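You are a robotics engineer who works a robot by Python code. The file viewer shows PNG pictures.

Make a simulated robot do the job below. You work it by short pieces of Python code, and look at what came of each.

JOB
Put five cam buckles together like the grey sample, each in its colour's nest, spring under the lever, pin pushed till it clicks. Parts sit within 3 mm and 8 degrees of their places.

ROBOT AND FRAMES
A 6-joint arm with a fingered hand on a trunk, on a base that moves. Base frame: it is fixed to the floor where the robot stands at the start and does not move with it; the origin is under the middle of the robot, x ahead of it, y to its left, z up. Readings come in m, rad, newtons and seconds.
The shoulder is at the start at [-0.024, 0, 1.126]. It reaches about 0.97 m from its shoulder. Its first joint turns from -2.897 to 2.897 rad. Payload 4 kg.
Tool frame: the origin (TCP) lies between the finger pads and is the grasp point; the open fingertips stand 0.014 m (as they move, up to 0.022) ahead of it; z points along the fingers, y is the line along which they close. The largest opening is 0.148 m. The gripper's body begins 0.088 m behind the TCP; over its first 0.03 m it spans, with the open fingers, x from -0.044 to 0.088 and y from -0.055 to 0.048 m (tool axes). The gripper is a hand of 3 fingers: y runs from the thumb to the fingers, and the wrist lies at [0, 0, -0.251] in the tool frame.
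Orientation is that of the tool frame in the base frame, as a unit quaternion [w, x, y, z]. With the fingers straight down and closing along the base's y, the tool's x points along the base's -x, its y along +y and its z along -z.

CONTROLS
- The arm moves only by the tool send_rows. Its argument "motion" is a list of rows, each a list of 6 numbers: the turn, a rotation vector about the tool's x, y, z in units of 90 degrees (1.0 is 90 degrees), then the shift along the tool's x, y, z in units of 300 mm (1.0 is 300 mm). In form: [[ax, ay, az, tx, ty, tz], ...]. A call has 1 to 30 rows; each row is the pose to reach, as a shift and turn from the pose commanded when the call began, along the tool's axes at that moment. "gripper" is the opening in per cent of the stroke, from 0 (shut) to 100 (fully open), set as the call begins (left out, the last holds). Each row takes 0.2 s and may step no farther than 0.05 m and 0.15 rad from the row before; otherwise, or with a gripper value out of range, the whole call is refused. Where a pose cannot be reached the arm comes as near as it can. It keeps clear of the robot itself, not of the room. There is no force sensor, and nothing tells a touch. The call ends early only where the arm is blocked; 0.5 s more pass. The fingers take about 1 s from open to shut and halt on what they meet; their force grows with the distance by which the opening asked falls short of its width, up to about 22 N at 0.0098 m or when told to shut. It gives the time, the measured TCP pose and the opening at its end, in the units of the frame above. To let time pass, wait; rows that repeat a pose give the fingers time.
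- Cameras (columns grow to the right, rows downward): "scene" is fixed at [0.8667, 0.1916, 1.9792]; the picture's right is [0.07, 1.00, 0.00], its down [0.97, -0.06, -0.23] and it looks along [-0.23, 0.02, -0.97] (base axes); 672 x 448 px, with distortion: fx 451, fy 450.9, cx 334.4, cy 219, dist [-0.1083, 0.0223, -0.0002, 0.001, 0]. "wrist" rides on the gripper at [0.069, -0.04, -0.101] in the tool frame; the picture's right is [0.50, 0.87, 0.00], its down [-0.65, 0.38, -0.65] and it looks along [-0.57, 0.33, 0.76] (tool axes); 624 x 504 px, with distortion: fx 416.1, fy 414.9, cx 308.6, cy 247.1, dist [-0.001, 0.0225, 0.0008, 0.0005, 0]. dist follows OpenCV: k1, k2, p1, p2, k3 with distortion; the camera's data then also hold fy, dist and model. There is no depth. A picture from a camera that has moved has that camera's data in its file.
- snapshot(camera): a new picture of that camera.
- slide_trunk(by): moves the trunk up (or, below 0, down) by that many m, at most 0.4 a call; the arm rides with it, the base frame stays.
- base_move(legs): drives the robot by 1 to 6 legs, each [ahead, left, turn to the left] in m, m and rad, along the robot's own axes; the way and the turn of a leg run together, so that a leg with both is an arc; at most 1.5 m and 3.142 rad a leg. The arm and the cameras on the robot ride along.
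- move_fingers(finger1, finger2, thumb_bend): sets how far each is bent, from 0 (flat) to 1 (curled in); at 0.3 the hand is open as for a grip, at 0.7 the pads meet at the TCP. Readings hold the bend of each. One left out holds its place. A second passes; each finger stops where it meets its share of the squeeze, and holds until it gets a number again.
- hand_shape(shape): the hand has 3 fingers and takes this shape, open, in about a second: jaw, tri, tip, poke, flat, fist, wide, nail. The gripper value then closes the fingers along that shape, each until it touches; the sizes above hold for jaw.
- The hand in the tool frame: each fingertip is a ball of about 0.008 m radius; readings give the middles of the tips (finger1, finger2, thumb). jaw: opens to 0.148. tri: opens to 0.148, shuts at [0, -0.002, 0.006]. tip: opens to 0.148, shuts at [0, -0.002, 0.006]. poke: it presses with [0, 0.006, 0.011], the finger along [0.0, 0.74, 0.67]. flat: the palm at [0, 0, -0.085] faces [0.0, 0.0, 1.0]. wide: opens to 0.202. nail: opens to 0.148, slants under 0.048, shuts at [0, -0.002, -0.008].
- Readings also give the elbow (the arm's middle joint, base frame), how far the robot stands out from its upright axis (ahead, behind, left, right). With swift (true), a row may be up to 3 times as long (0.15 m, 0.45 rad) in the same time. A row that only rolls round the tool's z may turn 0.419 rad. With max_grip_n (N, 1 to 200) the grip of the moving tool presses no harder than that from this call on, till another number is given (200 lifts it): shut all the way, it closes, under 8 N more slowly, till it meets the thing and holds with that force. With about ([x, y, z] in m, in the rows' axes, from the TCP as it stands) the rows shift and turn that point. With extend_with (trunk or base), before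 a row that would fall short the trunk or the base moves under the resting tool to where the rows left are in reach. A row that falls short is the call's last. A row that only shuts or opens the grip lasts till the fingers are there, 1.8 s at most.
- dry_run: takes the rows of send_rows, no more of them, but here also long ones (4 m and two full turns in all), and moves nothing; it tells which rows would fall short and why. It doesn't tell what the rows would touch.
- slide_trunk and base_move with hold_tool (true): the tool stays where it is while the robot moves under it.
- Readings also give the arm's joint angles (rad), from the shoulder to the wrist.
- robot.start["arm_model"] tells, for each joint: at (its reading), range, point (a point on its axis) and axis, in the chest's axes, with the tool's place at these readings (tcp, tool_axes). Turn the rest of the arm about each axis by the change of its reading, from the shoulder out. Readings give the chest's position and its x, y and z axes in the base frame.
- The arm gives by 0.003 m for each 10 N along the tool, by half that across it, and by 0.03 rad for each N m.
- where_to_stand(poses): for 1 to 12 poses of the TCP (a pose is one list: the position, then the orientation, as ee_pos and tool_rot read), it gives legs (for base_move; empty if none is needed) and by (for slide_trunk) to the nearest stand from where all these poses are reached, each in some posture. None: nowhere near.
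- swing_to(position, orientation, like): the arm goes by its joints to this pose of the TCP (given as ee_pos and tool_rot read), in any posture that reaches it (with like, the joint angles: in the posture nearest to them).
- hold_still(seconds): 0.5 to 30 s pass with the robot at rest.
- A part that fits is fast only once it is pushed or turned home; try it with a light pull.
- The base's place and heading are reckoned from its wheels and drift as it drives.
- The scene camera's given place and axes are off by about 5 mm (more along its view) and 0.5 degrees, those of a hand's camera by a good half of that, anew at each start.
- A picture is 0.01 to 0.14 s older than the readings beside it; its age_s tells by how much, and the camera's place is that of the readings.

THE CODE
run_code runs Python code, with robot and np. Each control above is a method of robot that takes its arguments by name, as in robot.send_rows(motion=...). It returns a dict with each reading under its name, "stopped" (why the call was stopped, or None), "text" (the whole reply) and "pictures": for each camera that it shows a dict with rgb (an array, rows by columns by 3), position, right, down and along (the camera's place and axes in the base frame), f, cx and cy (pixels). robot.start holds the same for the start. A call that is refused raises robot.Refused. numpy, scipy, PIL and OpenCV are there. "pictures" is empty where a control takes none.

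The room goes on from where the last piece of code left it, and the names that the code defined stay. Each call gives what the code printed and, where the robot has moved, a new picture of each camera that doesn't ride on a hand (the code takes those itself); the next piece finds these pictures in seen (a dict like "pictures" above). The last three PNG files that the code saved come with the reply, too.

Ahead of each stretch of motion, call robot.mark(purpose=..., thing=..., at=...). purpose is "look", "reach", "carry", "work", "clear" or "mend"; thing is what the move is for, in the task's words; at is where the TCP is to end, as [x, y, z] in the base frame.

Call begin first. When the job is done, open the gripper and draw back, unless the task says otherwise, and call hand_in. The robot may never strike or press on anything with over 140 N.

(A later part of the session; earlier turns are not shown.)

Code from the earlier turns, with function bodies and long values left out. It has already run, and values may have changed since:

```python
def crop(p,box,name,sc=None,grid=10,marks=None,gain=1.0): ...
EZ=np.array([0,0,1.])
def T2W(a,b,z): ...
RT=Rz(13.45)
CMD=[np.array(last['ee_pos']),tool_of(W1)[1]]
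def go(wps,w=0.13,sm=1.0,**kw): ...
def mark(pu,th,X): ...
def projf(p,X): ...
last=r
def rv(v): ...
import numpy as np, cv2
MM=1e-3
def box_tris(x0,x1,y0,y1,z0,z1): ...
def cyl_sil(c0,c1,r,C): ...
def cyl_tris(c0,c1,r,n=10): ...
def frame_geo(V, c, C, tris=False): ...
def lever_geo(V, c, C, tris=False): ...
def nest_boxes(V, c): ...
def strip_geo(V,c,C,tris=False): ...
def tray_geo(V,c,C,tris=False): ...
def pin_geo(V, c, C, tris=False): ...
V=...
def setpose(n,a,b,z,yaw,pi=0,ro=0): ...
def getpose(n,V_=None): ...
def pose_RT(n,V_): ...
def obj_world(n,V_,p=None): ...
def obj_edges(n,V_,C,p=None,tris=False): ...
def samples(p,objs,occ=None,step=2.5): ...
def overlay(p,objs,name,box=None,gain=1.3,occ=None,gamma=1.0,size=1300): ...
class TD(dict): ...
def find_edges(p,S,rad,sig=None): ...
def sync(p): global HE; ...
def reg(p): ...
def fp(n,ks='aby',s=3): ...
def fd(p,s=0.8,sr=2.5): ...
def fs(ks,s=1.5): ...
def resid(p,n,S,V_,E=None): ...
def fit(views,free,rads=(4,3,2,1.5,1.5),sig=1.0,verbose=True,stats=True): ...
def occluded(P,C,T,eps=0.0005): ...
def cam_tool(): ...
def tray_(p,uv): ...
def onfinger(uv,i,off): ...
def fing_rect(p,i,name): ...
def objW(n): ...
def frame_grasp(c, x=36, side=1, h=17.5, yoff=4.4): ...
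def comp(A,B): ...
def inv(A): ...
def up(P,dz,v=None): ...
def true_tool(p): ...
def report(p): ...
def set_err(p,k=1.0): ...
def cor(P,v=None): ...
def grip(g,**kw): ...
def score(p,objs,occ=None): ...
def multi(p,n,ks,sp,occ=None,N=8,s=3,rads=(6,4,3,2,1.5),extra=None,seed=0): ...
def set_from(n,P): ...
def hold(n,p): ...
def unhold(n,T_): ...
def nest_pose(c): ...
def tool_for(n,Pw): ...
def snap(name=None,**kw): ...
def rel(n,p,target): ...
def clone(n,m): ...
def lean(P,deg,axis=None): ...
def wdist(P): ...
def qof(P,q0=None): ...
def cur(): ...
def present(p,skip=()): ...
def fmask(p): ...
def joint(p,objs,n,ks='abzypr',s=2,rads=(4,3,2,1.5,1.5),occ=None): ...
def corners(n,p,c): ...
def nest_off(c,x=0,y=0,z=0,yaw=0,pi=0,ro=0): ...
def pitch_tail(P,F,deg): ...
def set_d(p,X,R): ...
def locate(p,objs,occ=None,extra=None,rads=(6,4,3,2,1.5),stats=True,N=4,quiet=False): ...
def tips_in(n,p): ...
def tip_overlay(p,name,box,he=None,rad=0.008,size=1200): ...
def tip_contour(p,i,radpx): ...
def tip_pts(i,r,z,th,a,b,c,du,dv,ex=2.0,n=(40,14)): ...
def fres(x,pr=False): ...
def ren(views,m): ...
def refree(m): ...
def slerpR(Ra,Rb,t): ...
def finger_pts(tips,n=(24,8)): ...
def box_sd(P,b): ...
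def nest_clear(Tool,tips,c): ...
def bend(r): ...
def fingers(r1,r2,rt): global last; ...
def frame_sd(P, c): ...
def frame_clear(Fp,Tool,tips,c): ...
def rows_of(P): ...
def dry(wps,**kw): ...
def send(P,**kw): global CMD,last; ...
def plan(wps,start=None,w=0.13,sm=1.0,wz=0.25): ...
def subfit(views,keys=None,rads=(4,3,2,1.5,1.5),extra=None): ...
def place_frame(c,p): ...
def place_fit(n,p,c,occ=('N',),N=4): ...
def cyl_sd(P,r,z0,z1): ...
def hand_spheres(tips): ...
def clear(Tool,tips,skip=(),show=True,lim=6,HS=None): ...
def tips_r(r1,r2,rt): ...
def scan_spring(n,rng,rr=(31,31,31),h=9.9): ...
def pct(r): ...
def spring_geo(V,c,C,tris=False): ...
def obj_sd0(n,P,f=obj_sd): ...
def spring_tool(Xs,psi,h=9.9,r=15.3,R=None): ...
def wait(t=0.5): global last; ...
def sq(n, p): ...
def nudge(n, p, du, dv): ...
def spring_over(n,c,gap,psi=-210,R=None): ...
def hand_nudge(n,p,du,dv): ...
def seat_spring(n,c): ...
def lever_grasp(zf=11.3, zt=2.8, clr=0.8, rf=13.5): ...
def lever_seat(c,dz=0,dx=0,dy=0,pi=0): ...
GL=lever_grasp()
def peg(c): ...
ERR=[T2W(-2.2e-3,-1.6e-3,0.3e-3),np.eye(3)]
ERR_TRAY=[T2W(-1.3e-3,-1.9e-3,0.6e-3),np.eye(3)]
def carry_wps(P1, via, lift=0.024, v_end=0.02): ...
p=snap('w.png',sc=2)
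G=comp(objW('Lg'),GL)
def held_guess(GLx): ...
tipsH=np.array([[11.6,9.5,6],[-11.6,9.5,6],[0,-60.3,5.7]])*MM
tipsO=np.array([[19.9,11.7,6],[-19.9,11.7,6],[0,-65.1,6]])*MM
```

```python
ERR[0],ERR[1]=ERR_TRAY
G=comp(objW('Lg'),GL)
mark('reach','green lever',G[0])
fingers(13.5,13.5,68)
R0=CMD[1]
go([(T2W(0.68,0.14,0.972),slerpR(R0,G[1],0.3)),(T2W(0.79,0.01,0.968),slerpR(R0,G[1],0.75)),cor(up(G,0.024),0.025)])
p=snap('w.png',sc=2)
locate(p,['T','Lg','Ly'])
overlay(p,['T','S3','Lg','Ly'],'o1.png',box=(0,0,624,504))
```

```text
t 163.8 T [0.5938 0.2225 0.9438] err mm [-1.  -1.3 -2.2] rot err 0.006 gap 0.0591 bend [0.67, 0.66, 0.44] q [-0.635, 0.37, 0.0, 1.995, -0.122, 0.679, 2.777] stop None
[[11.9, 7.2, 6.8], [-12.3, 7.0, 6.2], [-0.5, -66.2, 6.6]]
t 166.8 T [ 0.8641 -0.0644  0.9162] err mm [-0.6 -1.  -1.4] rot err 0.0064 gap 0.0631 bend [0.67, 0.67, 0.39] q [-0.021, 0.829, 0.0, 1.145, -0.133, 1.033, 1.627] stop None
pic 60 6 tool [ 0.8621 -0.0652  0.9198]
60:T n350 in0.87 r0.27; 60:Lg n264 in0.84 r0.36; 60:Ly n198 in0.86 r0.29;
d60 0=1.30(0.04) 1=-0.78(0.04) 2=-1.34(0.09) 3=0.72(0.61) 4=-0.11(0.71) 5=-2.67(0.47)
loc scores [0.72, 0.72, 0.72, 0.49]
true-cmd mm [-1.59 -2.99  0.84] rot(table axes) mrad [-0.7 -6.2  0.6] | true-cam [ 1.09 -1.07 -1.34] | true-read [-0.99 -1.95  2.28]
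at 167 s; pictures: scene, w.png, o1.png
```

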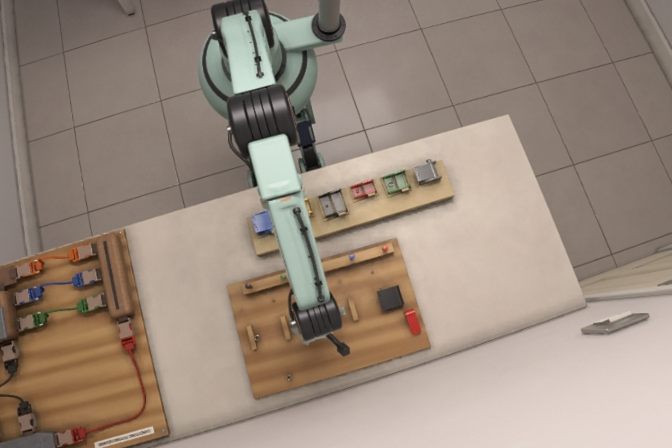

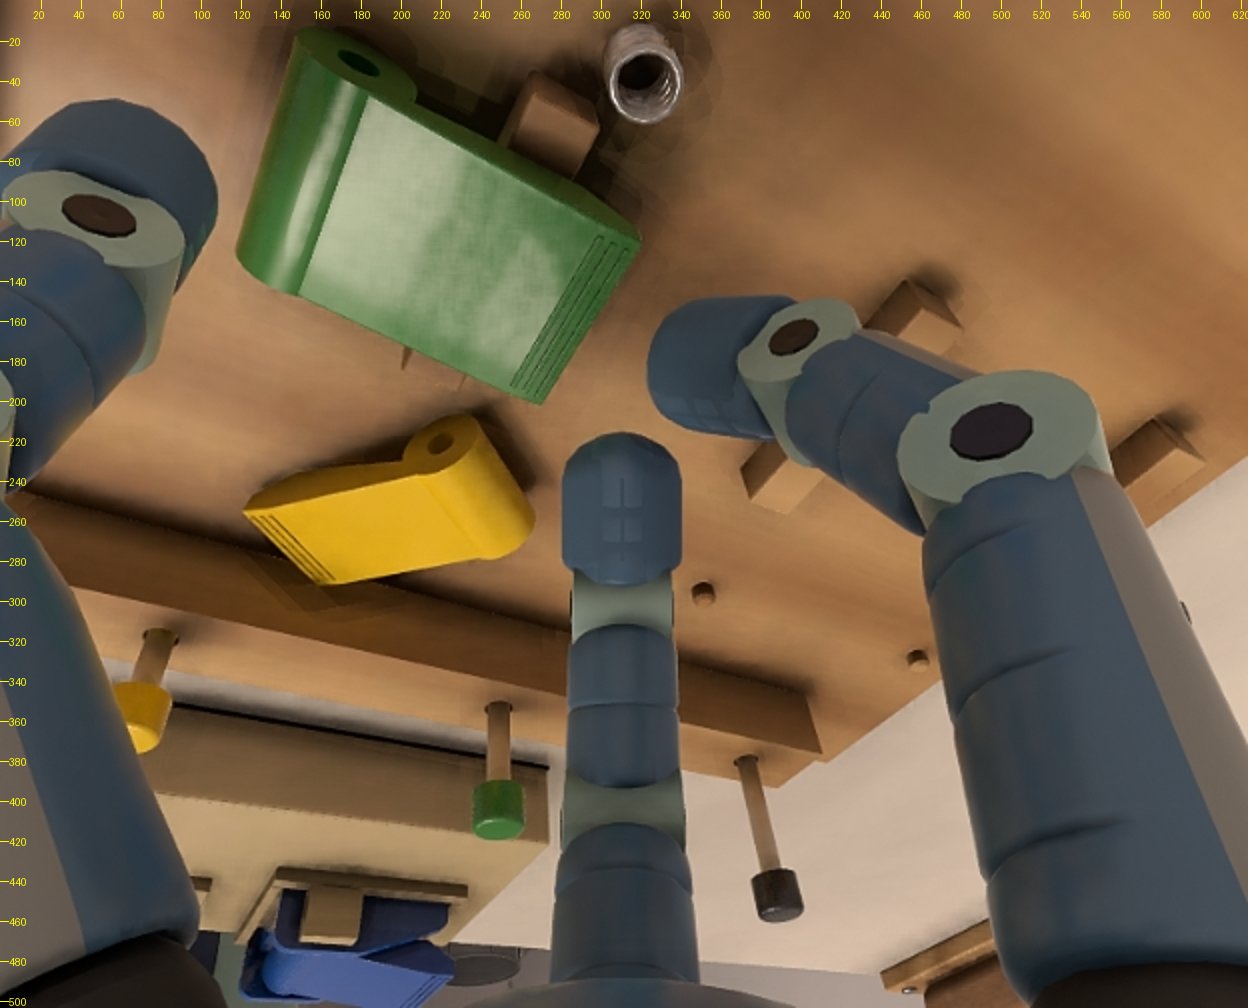

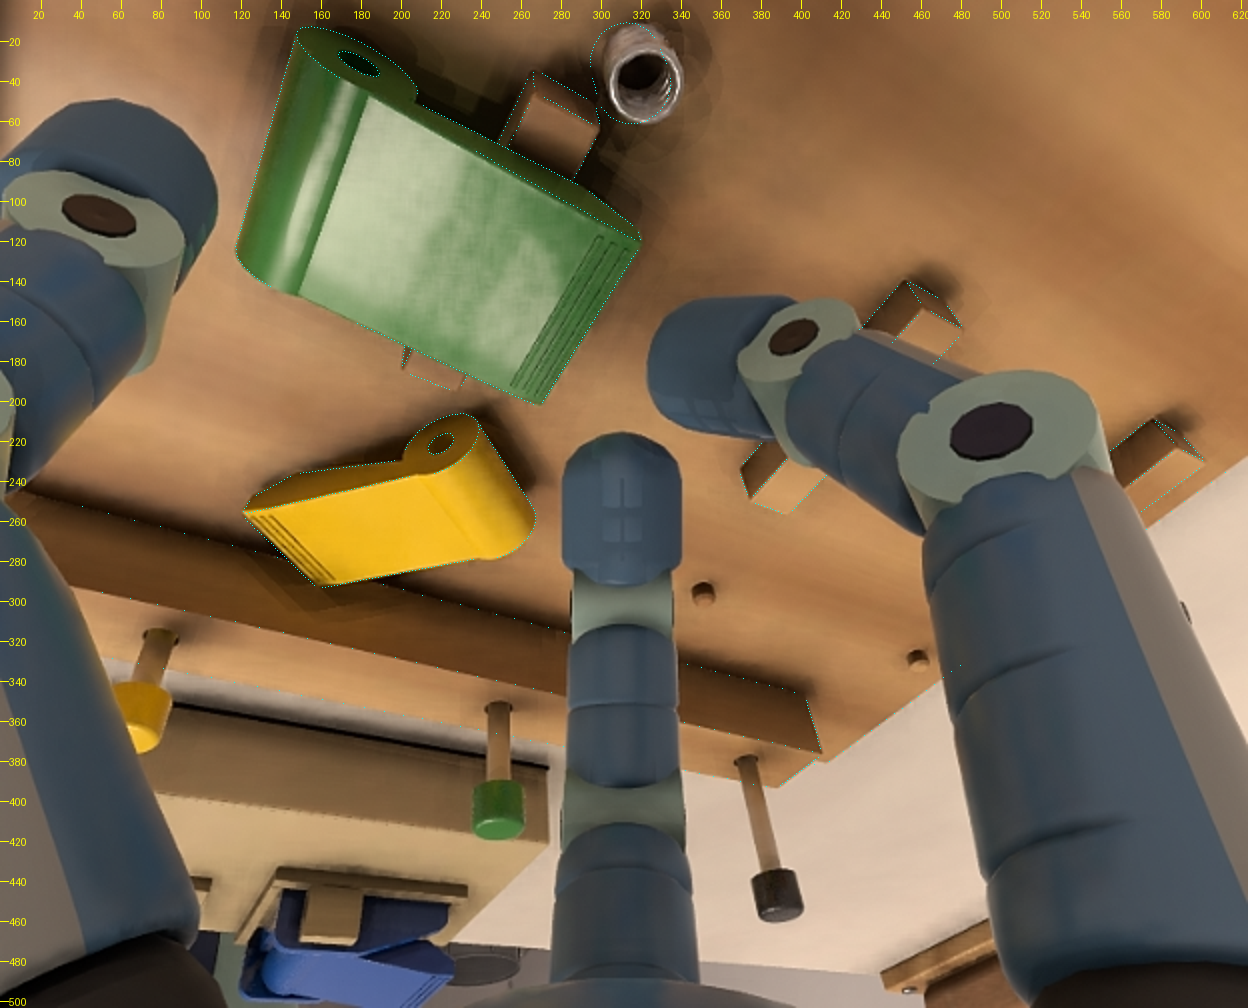

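```python
nudge('S3',p,6.8,0.3);multi(p,'S3','ab',0.3,N=3,s=1,rads=(2,1.5))
multi(p,'Lg','aby',0.3,N=2,s=1,rads=(2,1.5))
multi(p,'Ly','aby',0.3,N=2,s=1,rads=(2,1.5))
set_err(p)
G=comp(objW('Lg'),GL)
clear(G,np.array(last['fingertips']))
go([cor(up(G,0.010),0.008),cor(G,0.004)],sm=0,max_grip_n=8)
fingers(None,None,54)
p=snap('w.png',sc=2)
locate(p,['T','Ly'],['Lg'])
V['Lg.b']-=5.0
multi(p,'Lg','abzypr',[.5,1.2,.2,.5,.5,.3],N=5,s=[2,3,.5,2,2,1],rads=(5,4,3,2,1.5))
overlay(p,['T','S3','Lg','Ly'],'o1.png',box=(60,0,420,340))
```

```text
S3 scores [np.float64(0.62), np.float64(0.61), np.float64(0.61)] -> [900.5 -54.4   0.    0.    0.    0. ]
Lg scores [np.float64(0.67), np.float64(0.67)] -> [863.98 -15.04   8.77  89.34  -0.42   0.  ]
Ly scores [np.float64(0.8), np.float64(0.8)] -> [808.63 -63.81   8.92 -40.35 -17.56   0.  ]
[(0.5, 'Lg', 'f2'), (1.3, 'Lg', 'f1'), (2.8, 'Lg', 'th'), (4.8, 'T', 'th')]
t 168.1 T [ 0.8641 -0.0632  0.8926] err mm [-0.9 -0.9 -0.8] rot err 0.0047 gap 0.0661 bend [0.67, 0.67, 0.38] q [-0.021, 0.871, 0.0, 1.136, -0.133, 1.009, 1.63] stop None
t 169.4 T [ 0.8641 -0.0633  0.8927] err mm [-0.9 -1.  -0.7] rot err 0.0065 gap 0.0559 bend [0.67, 0.67, 0.42] q [-0.021, 0.871, 0.0, 1.136, -0.133, 1.009, 1.63] stop None
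[[12.0, 8.0, 5.7], [-12.1, 8.1, 5.0], [-0.7, -63.6, 5.7]]
pic 61 6 tool [ 0.8624 -0.065   0.8957]
61:T n350 in0.83 r0.25; 61:Ly n211 in0.90 r0.25;
d61 0=1.19(0.07) 1=0.06(0.06) 2=-1.59(0.10) 3=1.25(0.60) 4=-1.29(0.80) 5=-1.47(0.55)
loc scores [0.75, 0.75, 0.75, 0.69]
true-cmd mm [-1.43 -2.89  0.69] rot(table axes) mrad [-0.  -5.8  1.1] | true-cam [ 1.17 -0.22 -1.59] | true-read [-0.51 -1.89  1.38]
Lg scores [np.float64(0.71), np.float64(0.71), np.float64(0.71), np.float64(0.69), np.float64(0.63)] -> [864.04 -18.4    9.73  89.7   -0.06  -0.42]
at 169 s; pictures: scene, w.png, o1.png
```

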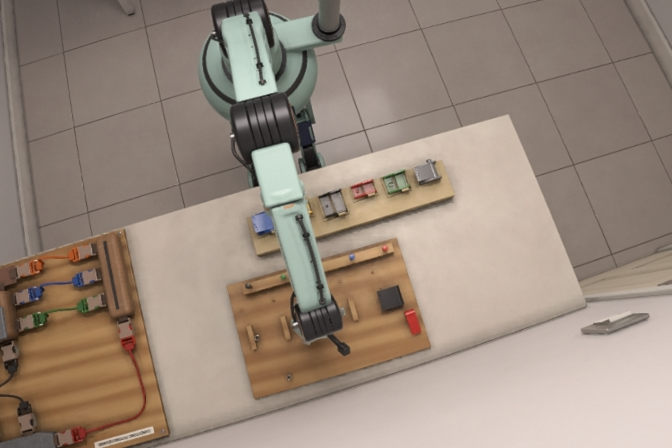

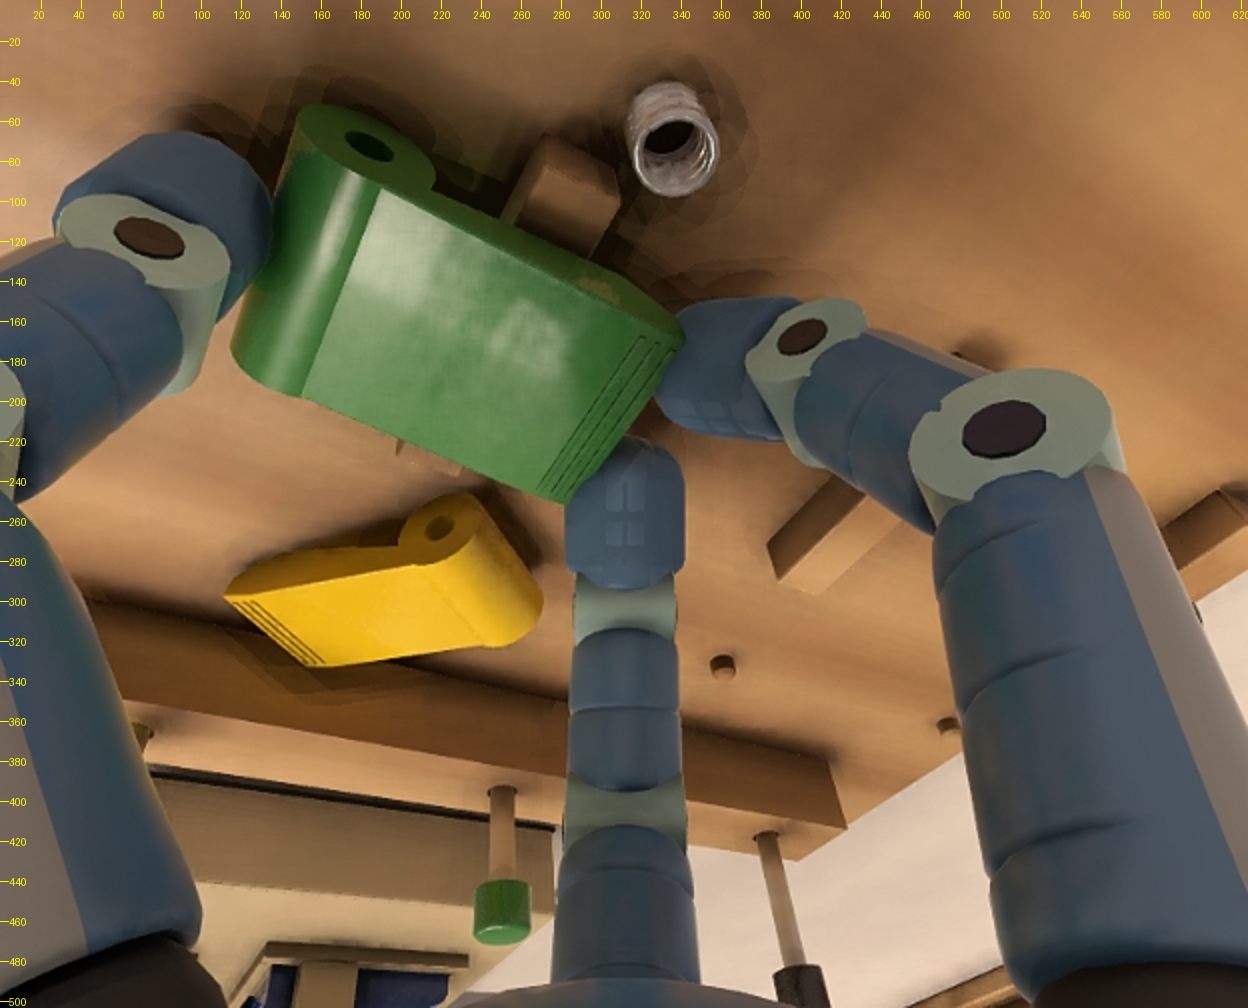

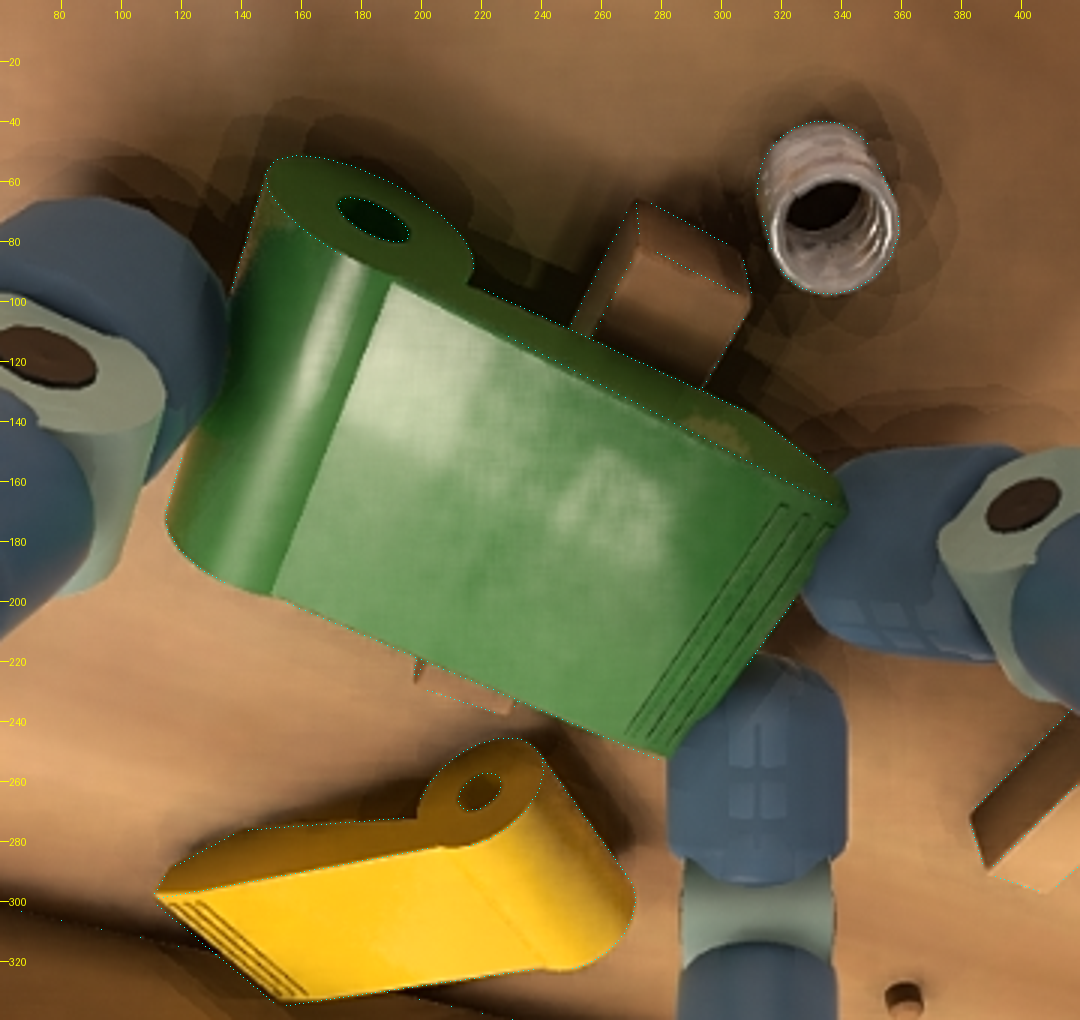

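```python
hold('Lg',p);print(getpose('Lg').round(2))
ERR[0],ERR[1]=[T2W(-1.5e-3,-0.7e-3,-0.7e-3),np.eye(3)]
S=cor(tool_for('Lg',lever_seat('g',23,pi=2)))
mark('carry','green lever',tool_for('Lg',lever_seat('g',0.5,pi=2))[0])
go(carry_wps(S,[T2W(0.82,-0.02,0.965),T2W(0.70,0.11,0.972),S[0]+EZ*0.018+T2W(0.012,-0.008,0)],v_end=0.010))
p=snap('w.png',sc=2)
locate(p,['Fg','N','Fr'],['Lg'])
multi(p,'Lg','abzypr',[.5,1.2,.3,.5,.5,.3],N=6,s=[2,3,1,2,2,1],rads=(6,4,3,2,1.5))
rel('Lg',p,lever_seat('g',0))
overlay(p,['Fg','Lg','N','Fr'],'o1.png',box=(60,0,460,300),gamma=0.7,gain=1.1)
```

```text
[ -0.02 -48.15   9.86 -90.33   6.25 179.52]
t 173.2 T [0.5978 0.2019 0.9418] err mm [-2.1 -2.4 -3.1] rot err 0.0052 gap 0.0548 bend [0.66, 0.66, 0.43] q [-0.66, 0.403, 0.0, 1.953, -0.281, 0.791, 2.395] stop None
pic 62 6 tool [0.5975 0.202  0.943 ]
62:Fg n181 in0.80 r0.36; 62:N n718 in0.74 r0.33; 62:Fr n75 in0.93 r0.37;
d62 0=-0.19(0.07) 1=1.23(0.04) 2=0.59(0.10) 3=-0.70(0.66) 4=-0.61(1.31) 5=-0.07(0.43)
loc scores [0.65, 0.64, 0.63, 0.62]
true-cmd mm [-2.26 -1.07 -1.35] rot(table axes) mrad [-1.5 -4.8 -0.7] | true-cam [0.1  1.24 0.59] | true-read [-0.2   1.29  1.74]
Lg scores [np.float64(0.68), np.float64(0.68), np.float64(0.55), np.float64(0.54), np.float64(0.54), np.float64(0.53)] -> [  0.09 -46.65   9.79 -89.8    7.08 178.98]
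Lg vs place: xyz mm [-1.85  0.55 22.57] yaw,pitch,roll [-0.57  1.26 -0.89]
at 173 s; pictures: scene, w.png, o1.png
```

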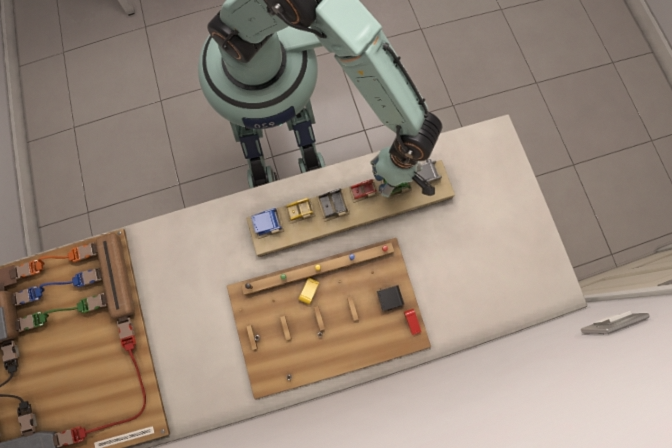

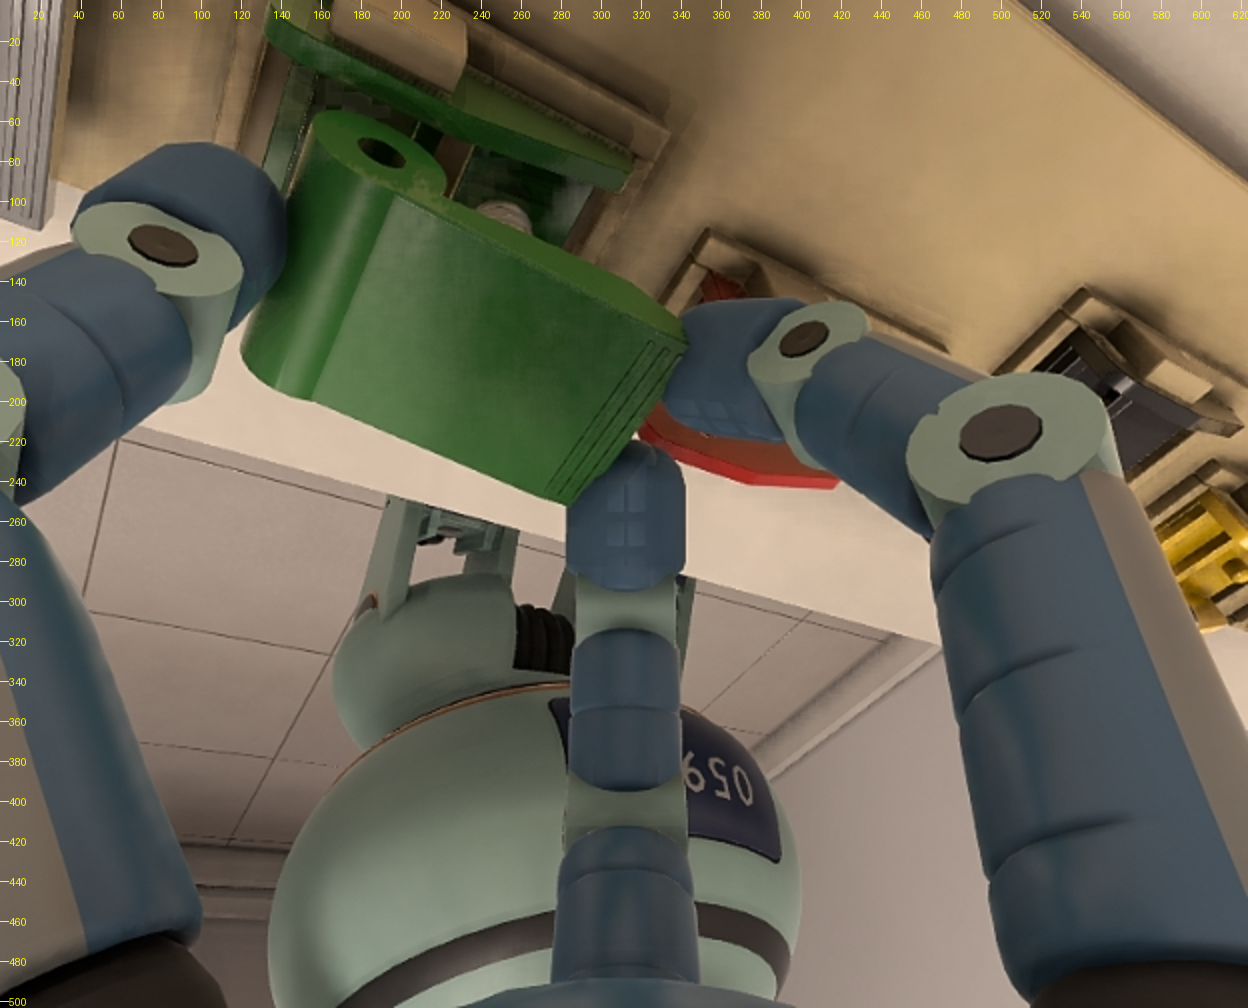

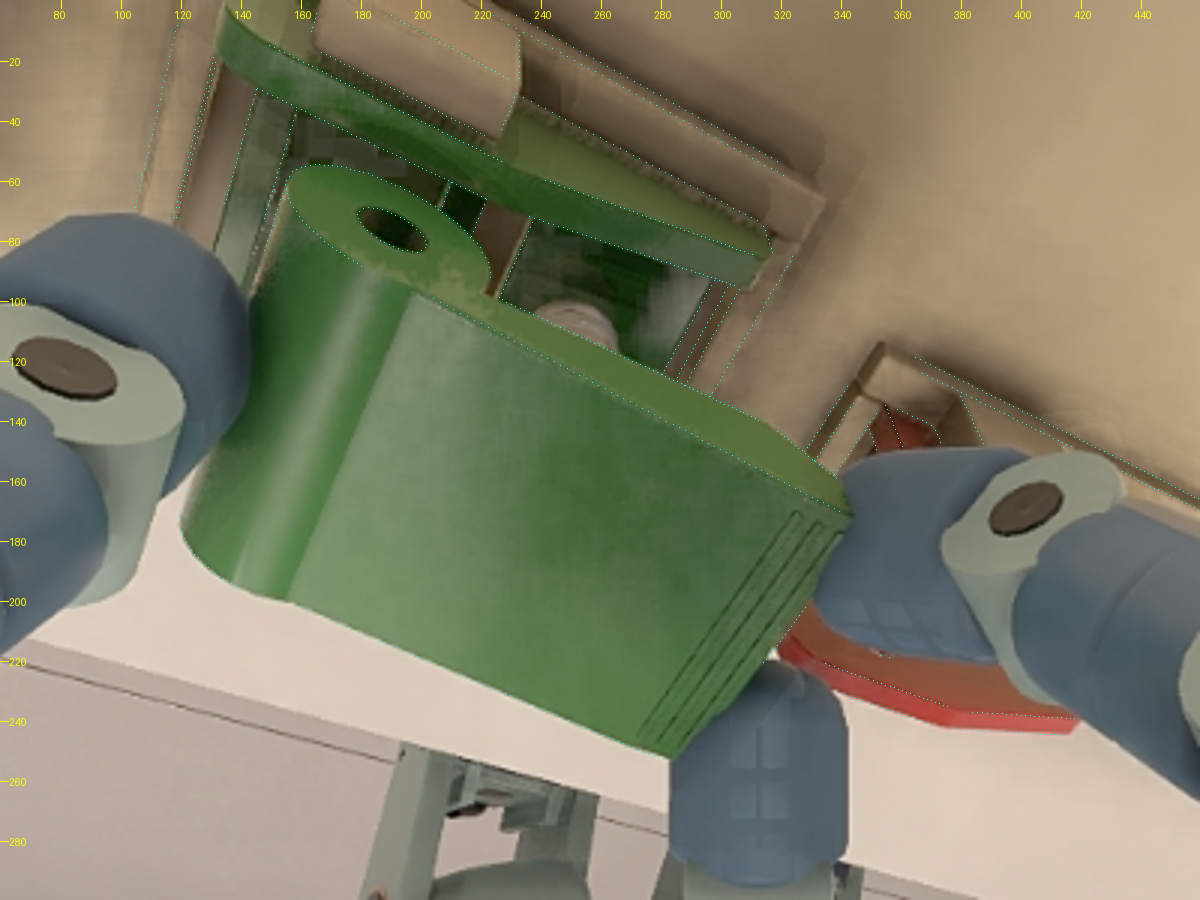

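```python
def lever_check(n,c,others,occ=None,box=(60,0,460,300)):
    global p
    p=snap('w.png',sc=2)
    locate(p,['F'+c,'N']+others,[n]+(occ or []),stats=False)
    multi(p,n,'abzypr',[.3,.5,.3,.4,.4,.3],occ=['F'+c],N=4,s=[.7,1,.5,1,1,.7],rads=(4,3,2,1.5))
    rel(n,p,lever_seat(c,0))
    overlay(p,['F'+c,n,'N']+others,'o1.png',box=box,gamma=0.7,gain=1.1)
set_err(p)
go([cor(tool_for('Lg',lever_seat('g',21,pi=2)),0.002),cor(tool_for('Lg',lever_seat('g',13,pi=2)),0.003)],sm=0)
lever_check('Lg','g',['Fr'])
```

```text
t 174.5 T [0.5992 0.206  0.9337] err mm [-1.8 -0.4 -2.2] rot err 0.0042 gap 0.0468 bend [0.67, 0.65, 0.45] q [-0.658, 0.435, 0.0, 1.93, -0.276, 0.801, 2.381] stop None
pic 63 6 tool [0.5988 0.2054 0.9359]
loc scores [0.58, 0.58, 0.57, 0.56]
true-cmd mm [-1.72 -0.63 -0.01] rot(table axes) mrad [ 4.1 -4.2 -2.4] | true-cam [0.52 0.32 0.02] | true-read [ 0.08 -0.27  2.19]
Lg scores [np.float64(0.1), np.float64(0.1), np.float64(0.1), np.float64(0.09)] -> [  0.16 -45.61  10.13 -90.36   8.12 178.66]
Lg vs place: xyz mm [-0.56 -0.67 14.42] yaw,pitch,roll [ 0.44  0.63 -0.2 ]
at 174 s; pictures: scene, w.png, o1.png
```

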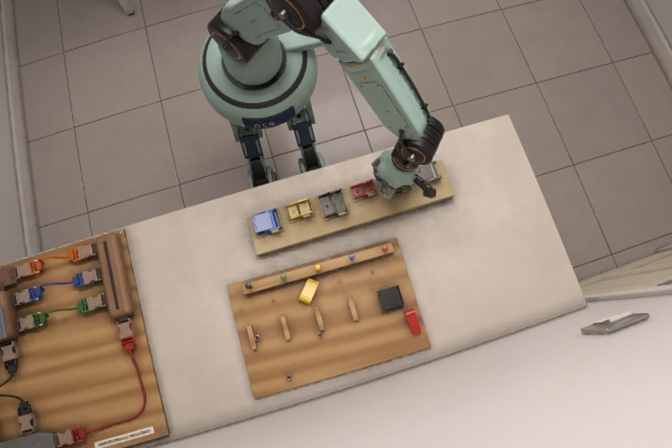

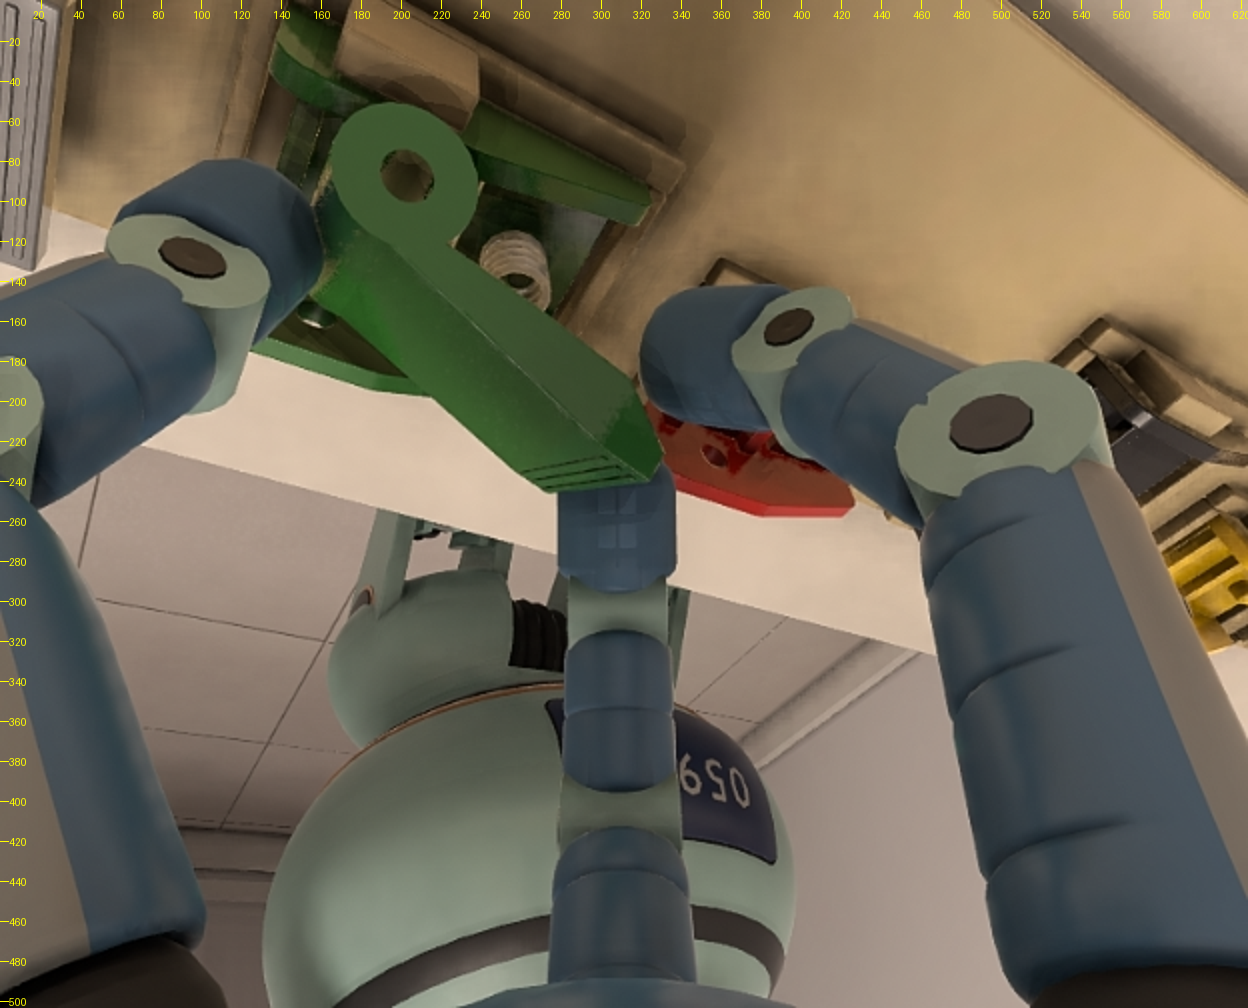

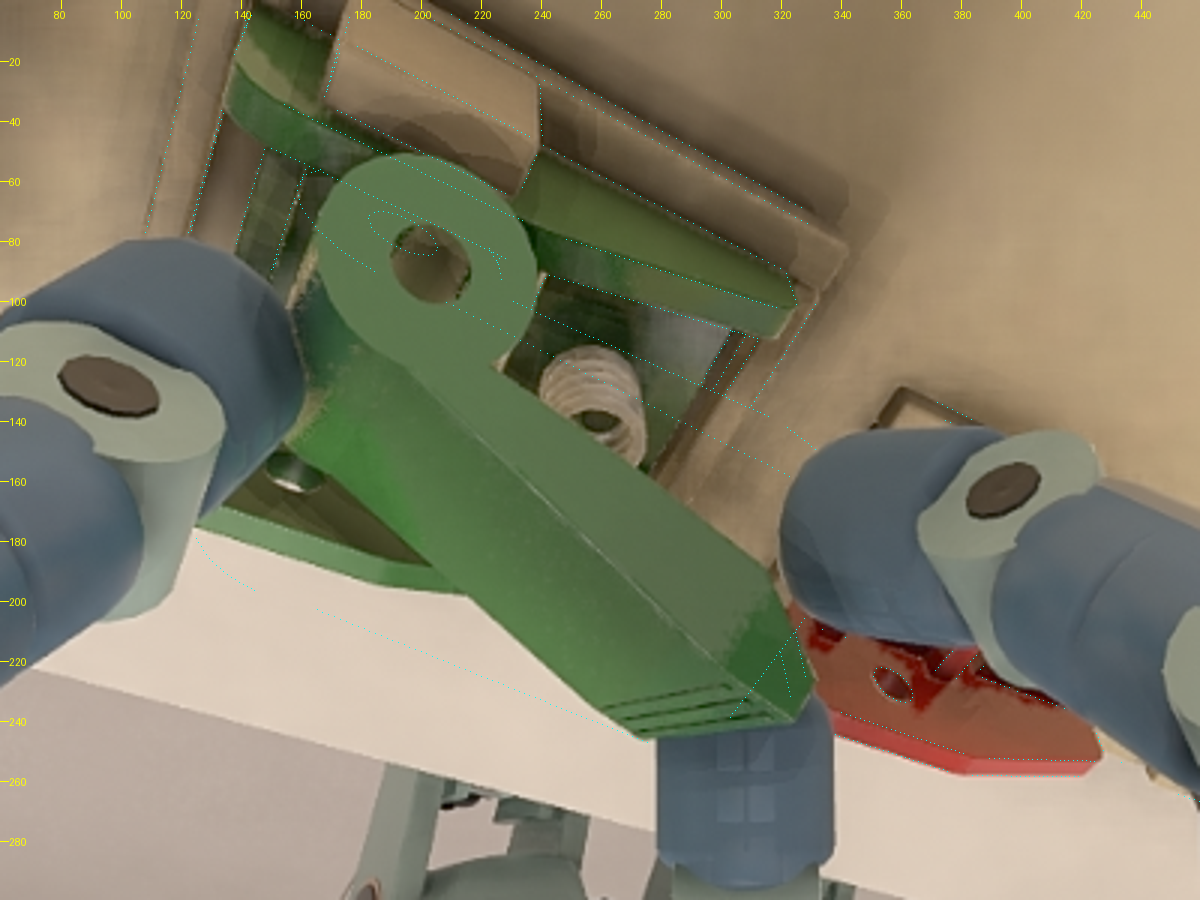

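```python
mark('mend','green lever',CMD[0])
print((np.array(last['fingertips'])/MM).round(1))
crop(p,(120,20,380,280),'o2.png',gain=1.7)
```

```text
[[ 12.7   4.8   6.3]
 [-13.4   6.8   7. ]
 [  0.  -56.5   6. ]]
at 174 s; pictures: o2.png
```

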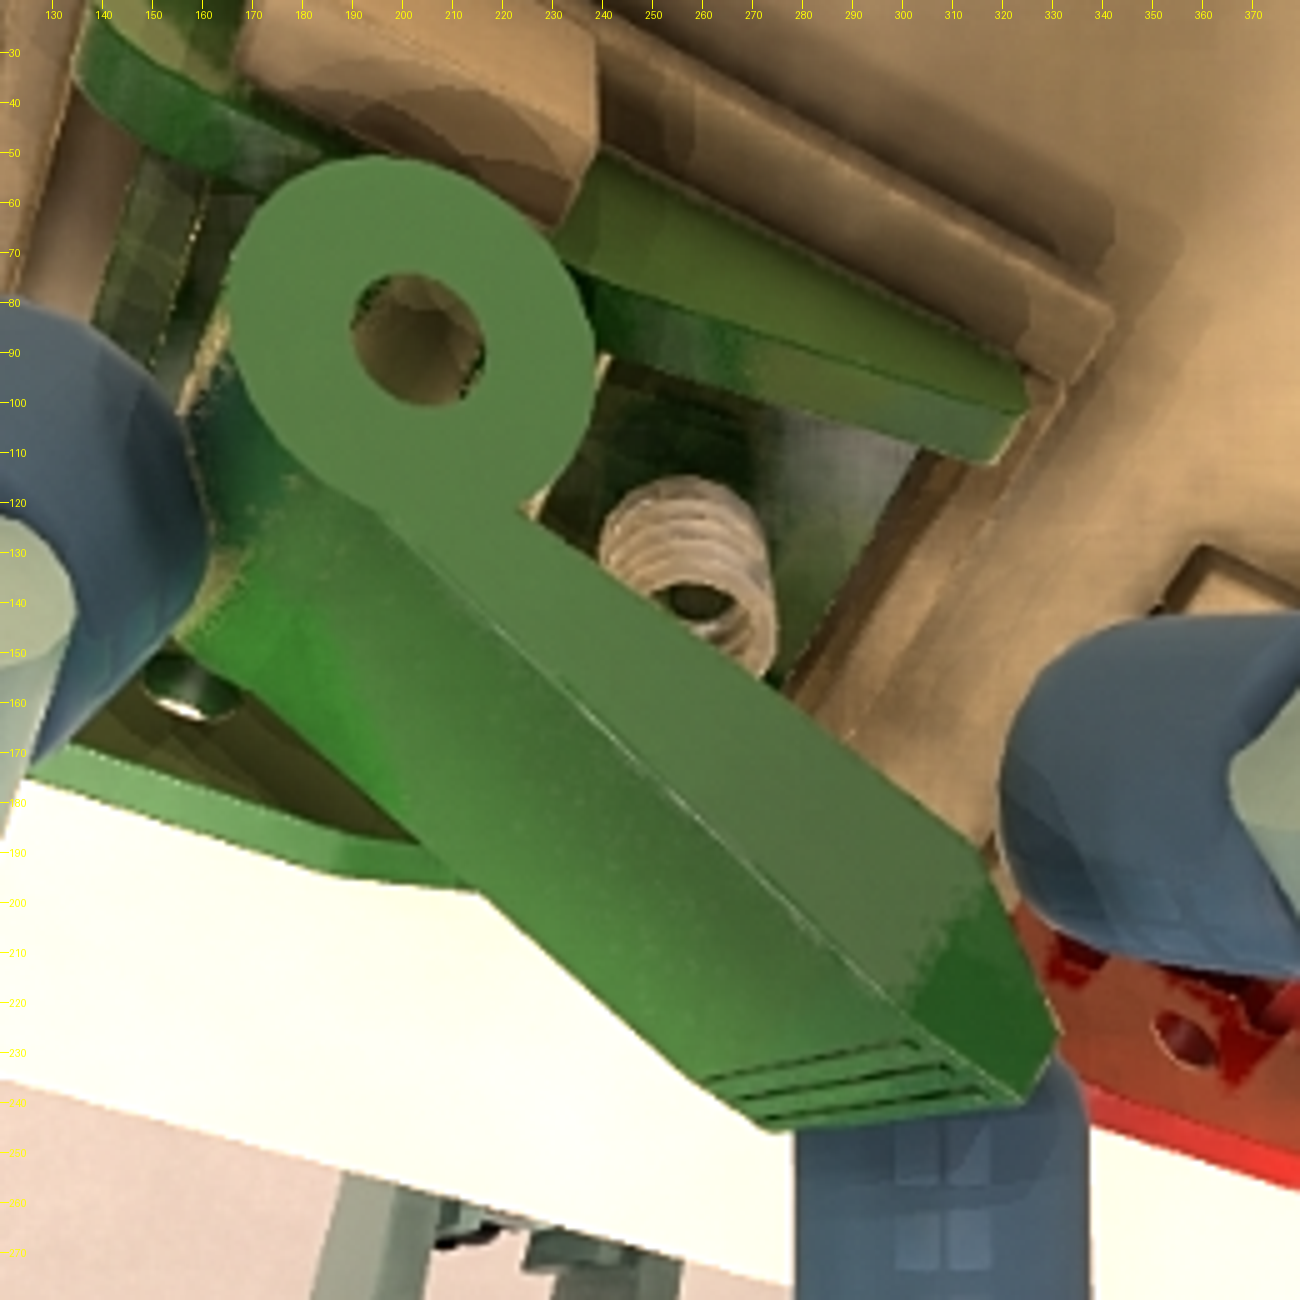

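```python
from scipy.optimize import least_squares
def pnp(n,p,pts,uv,starts):
    pts=np.array(pts,float)*MM;uv=np.array(uv,float);best=None
    for P0 in starts:
        def f(x):
            P=(P0[0]+x[:3]*MM,P0[1]@rv(x[3:]*0.02));return np.r_[(projf(p,pts@P[1].T+P[0])-uv).ravel(),x*0.01]
        r=least_squares(f,np.zeros(6))
        if best is None or r.cost<best[0]: best=(r.cost,(P0[0]+r.x[:3]*MM,P0[1]@rv(r.x[3:]*0.02)),r.fun[:-6])
    print('pnp res',best[2].round(1));P=best[1]
    if n+'.held' in V: set_from(n,comp(inv(true_tool(p)),P))
    else: V.pop(n+'.on',None);set_from(n,(RT.T@P[0],RT.T@P[1]))
w=18.4
S0=lever_seat('g',15)
pnp('Lg',p,[(0,-w,0),(-47.5,-w,14.4),(-47.5,w,14.4),(-47.5,-w,9.4),(-8.3,-w,3.4)],[(203,87.5),(323.5,240),(273,246),(331.5,226),(223,121)],[(S0[0],S0[1]@rv(np.array([r_,0,0]))) for r_ in(-0.8,-0.4)])
multi(p,'Lg','abzypr',[.3,.3,.3,.5,.5,.5],occ=['Fg'],N=4,s=2,rads=(4,3,2,1.5))
locate(p,['Fg','N','Fr'],['Lg'],stats=False)
D=rel('Lg',p,lever_seat('g',0));print(tips_in('Lg',p))
overlay(p,['Fg','Lg','N','Fr'],'o1.png',box=(100,0,400,280),gamma=0.7,gain=1.1)
```

```text
pnp res [-0.7  0.5 -0.1  0.6  0.   0.  -0.2 -0.5  1.  -0.7]
Lg scores [np.float64(0.64), np.float64(0.64), np.float64(0.64), np.float64(0.63)] -> [  7.35 -43.73  11.81 -80.15  -5.03 140.16]
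loc scores [0.63, 0.63, 0.63, 0.62]
true-cmd mm [-1.71 -0.63 -0.01] rot(table axes) mrad [ 4.1 -4.1 -2.3] | true-cam [0.53 0.32 0.02] | true-read [ 0.08 -0.26  2.19]
Lg vs place: xyz mm [-2.66 -7.84 12.9 ] yaw,pitch,roll [ -9.76  13.84 -40.27]
[[-47.2 -11.3  -7.6]
 [-53.5   9.    7.6]
 [ 10.8   2.9  11.2]]
at 174 s; pictures: o1.png
```

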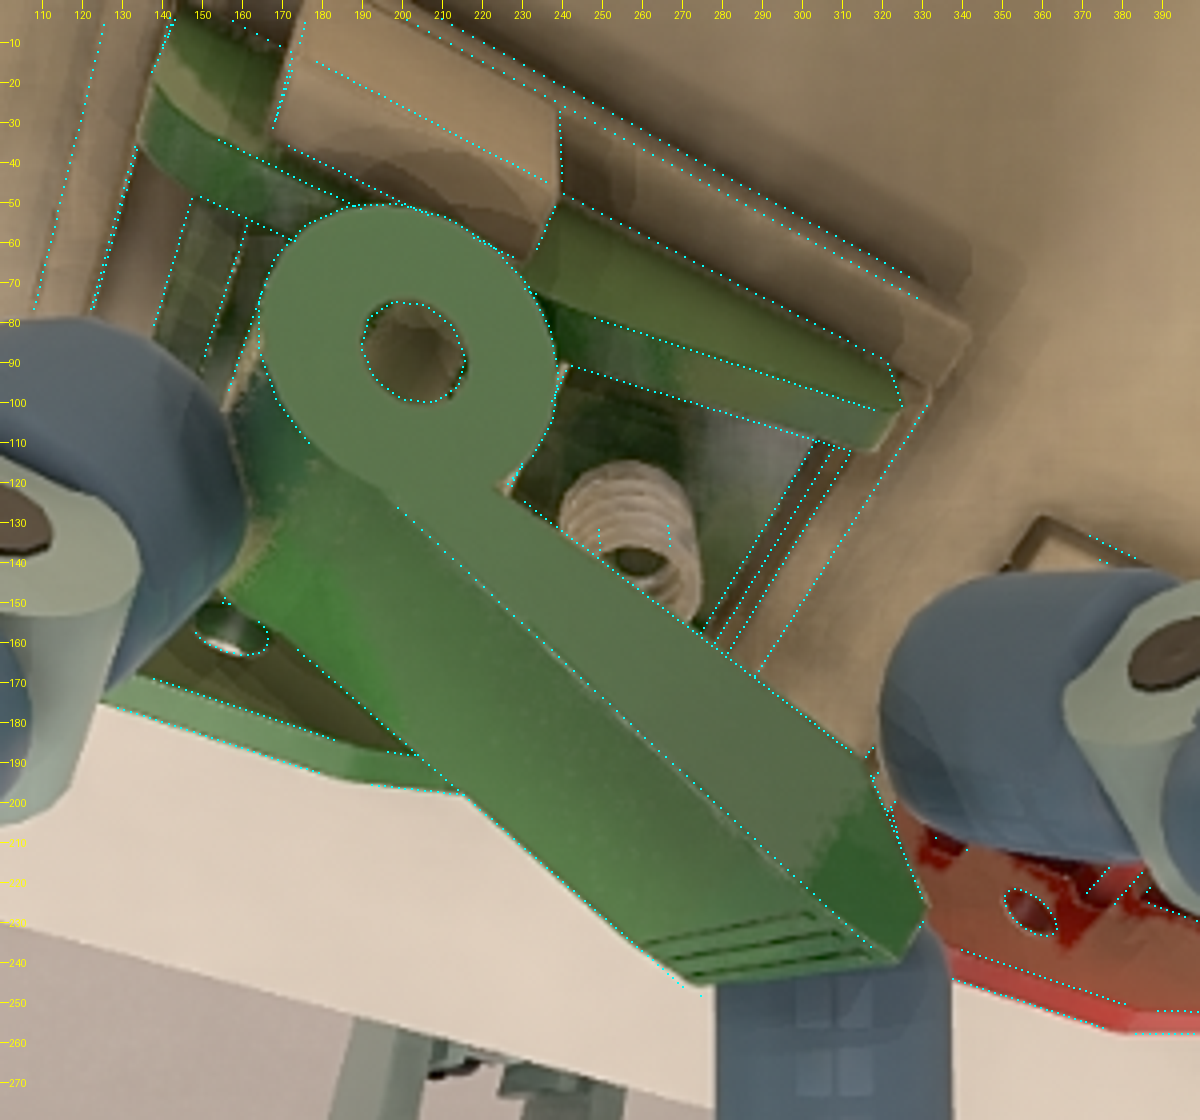

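```python
Tt=true_tool(p)
clear(Tt,tips_r(36,26,66),('Lg',))
mark('mend','green lever',CMD[0])
fingers(36,26,63)
unhold('Lg',Tt)
p=snap('w.png',sc=2)
locate(p,['Fg','N','Fr'],['Lg'],stats=False)
overlay(p,['Fg','Lg','N','Fr'],'o1.png',box=(100,0,400,280),gamma=0.7,gain=1.1)
```

```text
[(2.8, 'Ls', 'th')]
t 175.8 T [0.5992 0.2058 0.9335] err mm [-1.8 -0.6 -2.4] rot err 0.0042 gap 0.0645 bend [0.62, 0.61, 0.41] q [-0.658, 0.435, 0.0, 1.93, -0.276, 0.799, 2.381] stop None
[[20.4, 11.2, 5.7], [-21.1, 11.9, 7.0], [0.1, -66.1, 6.1]]
pic 64 6 tool [0.5988 0.2053 0.9356]
loc scores [0.59, 0.59, 0.59, 0.59]
true-cmd mm [-1.8  -0.99 -0.38] rot(table axes) mrad [ 3.7 -3.5 -2.1] | true-cam [ 0.44  0.03 -0.12] | true-read [ 0.04 -0.43  2.01]
at 176 s; pictures: scene, w.png, o1.png
```

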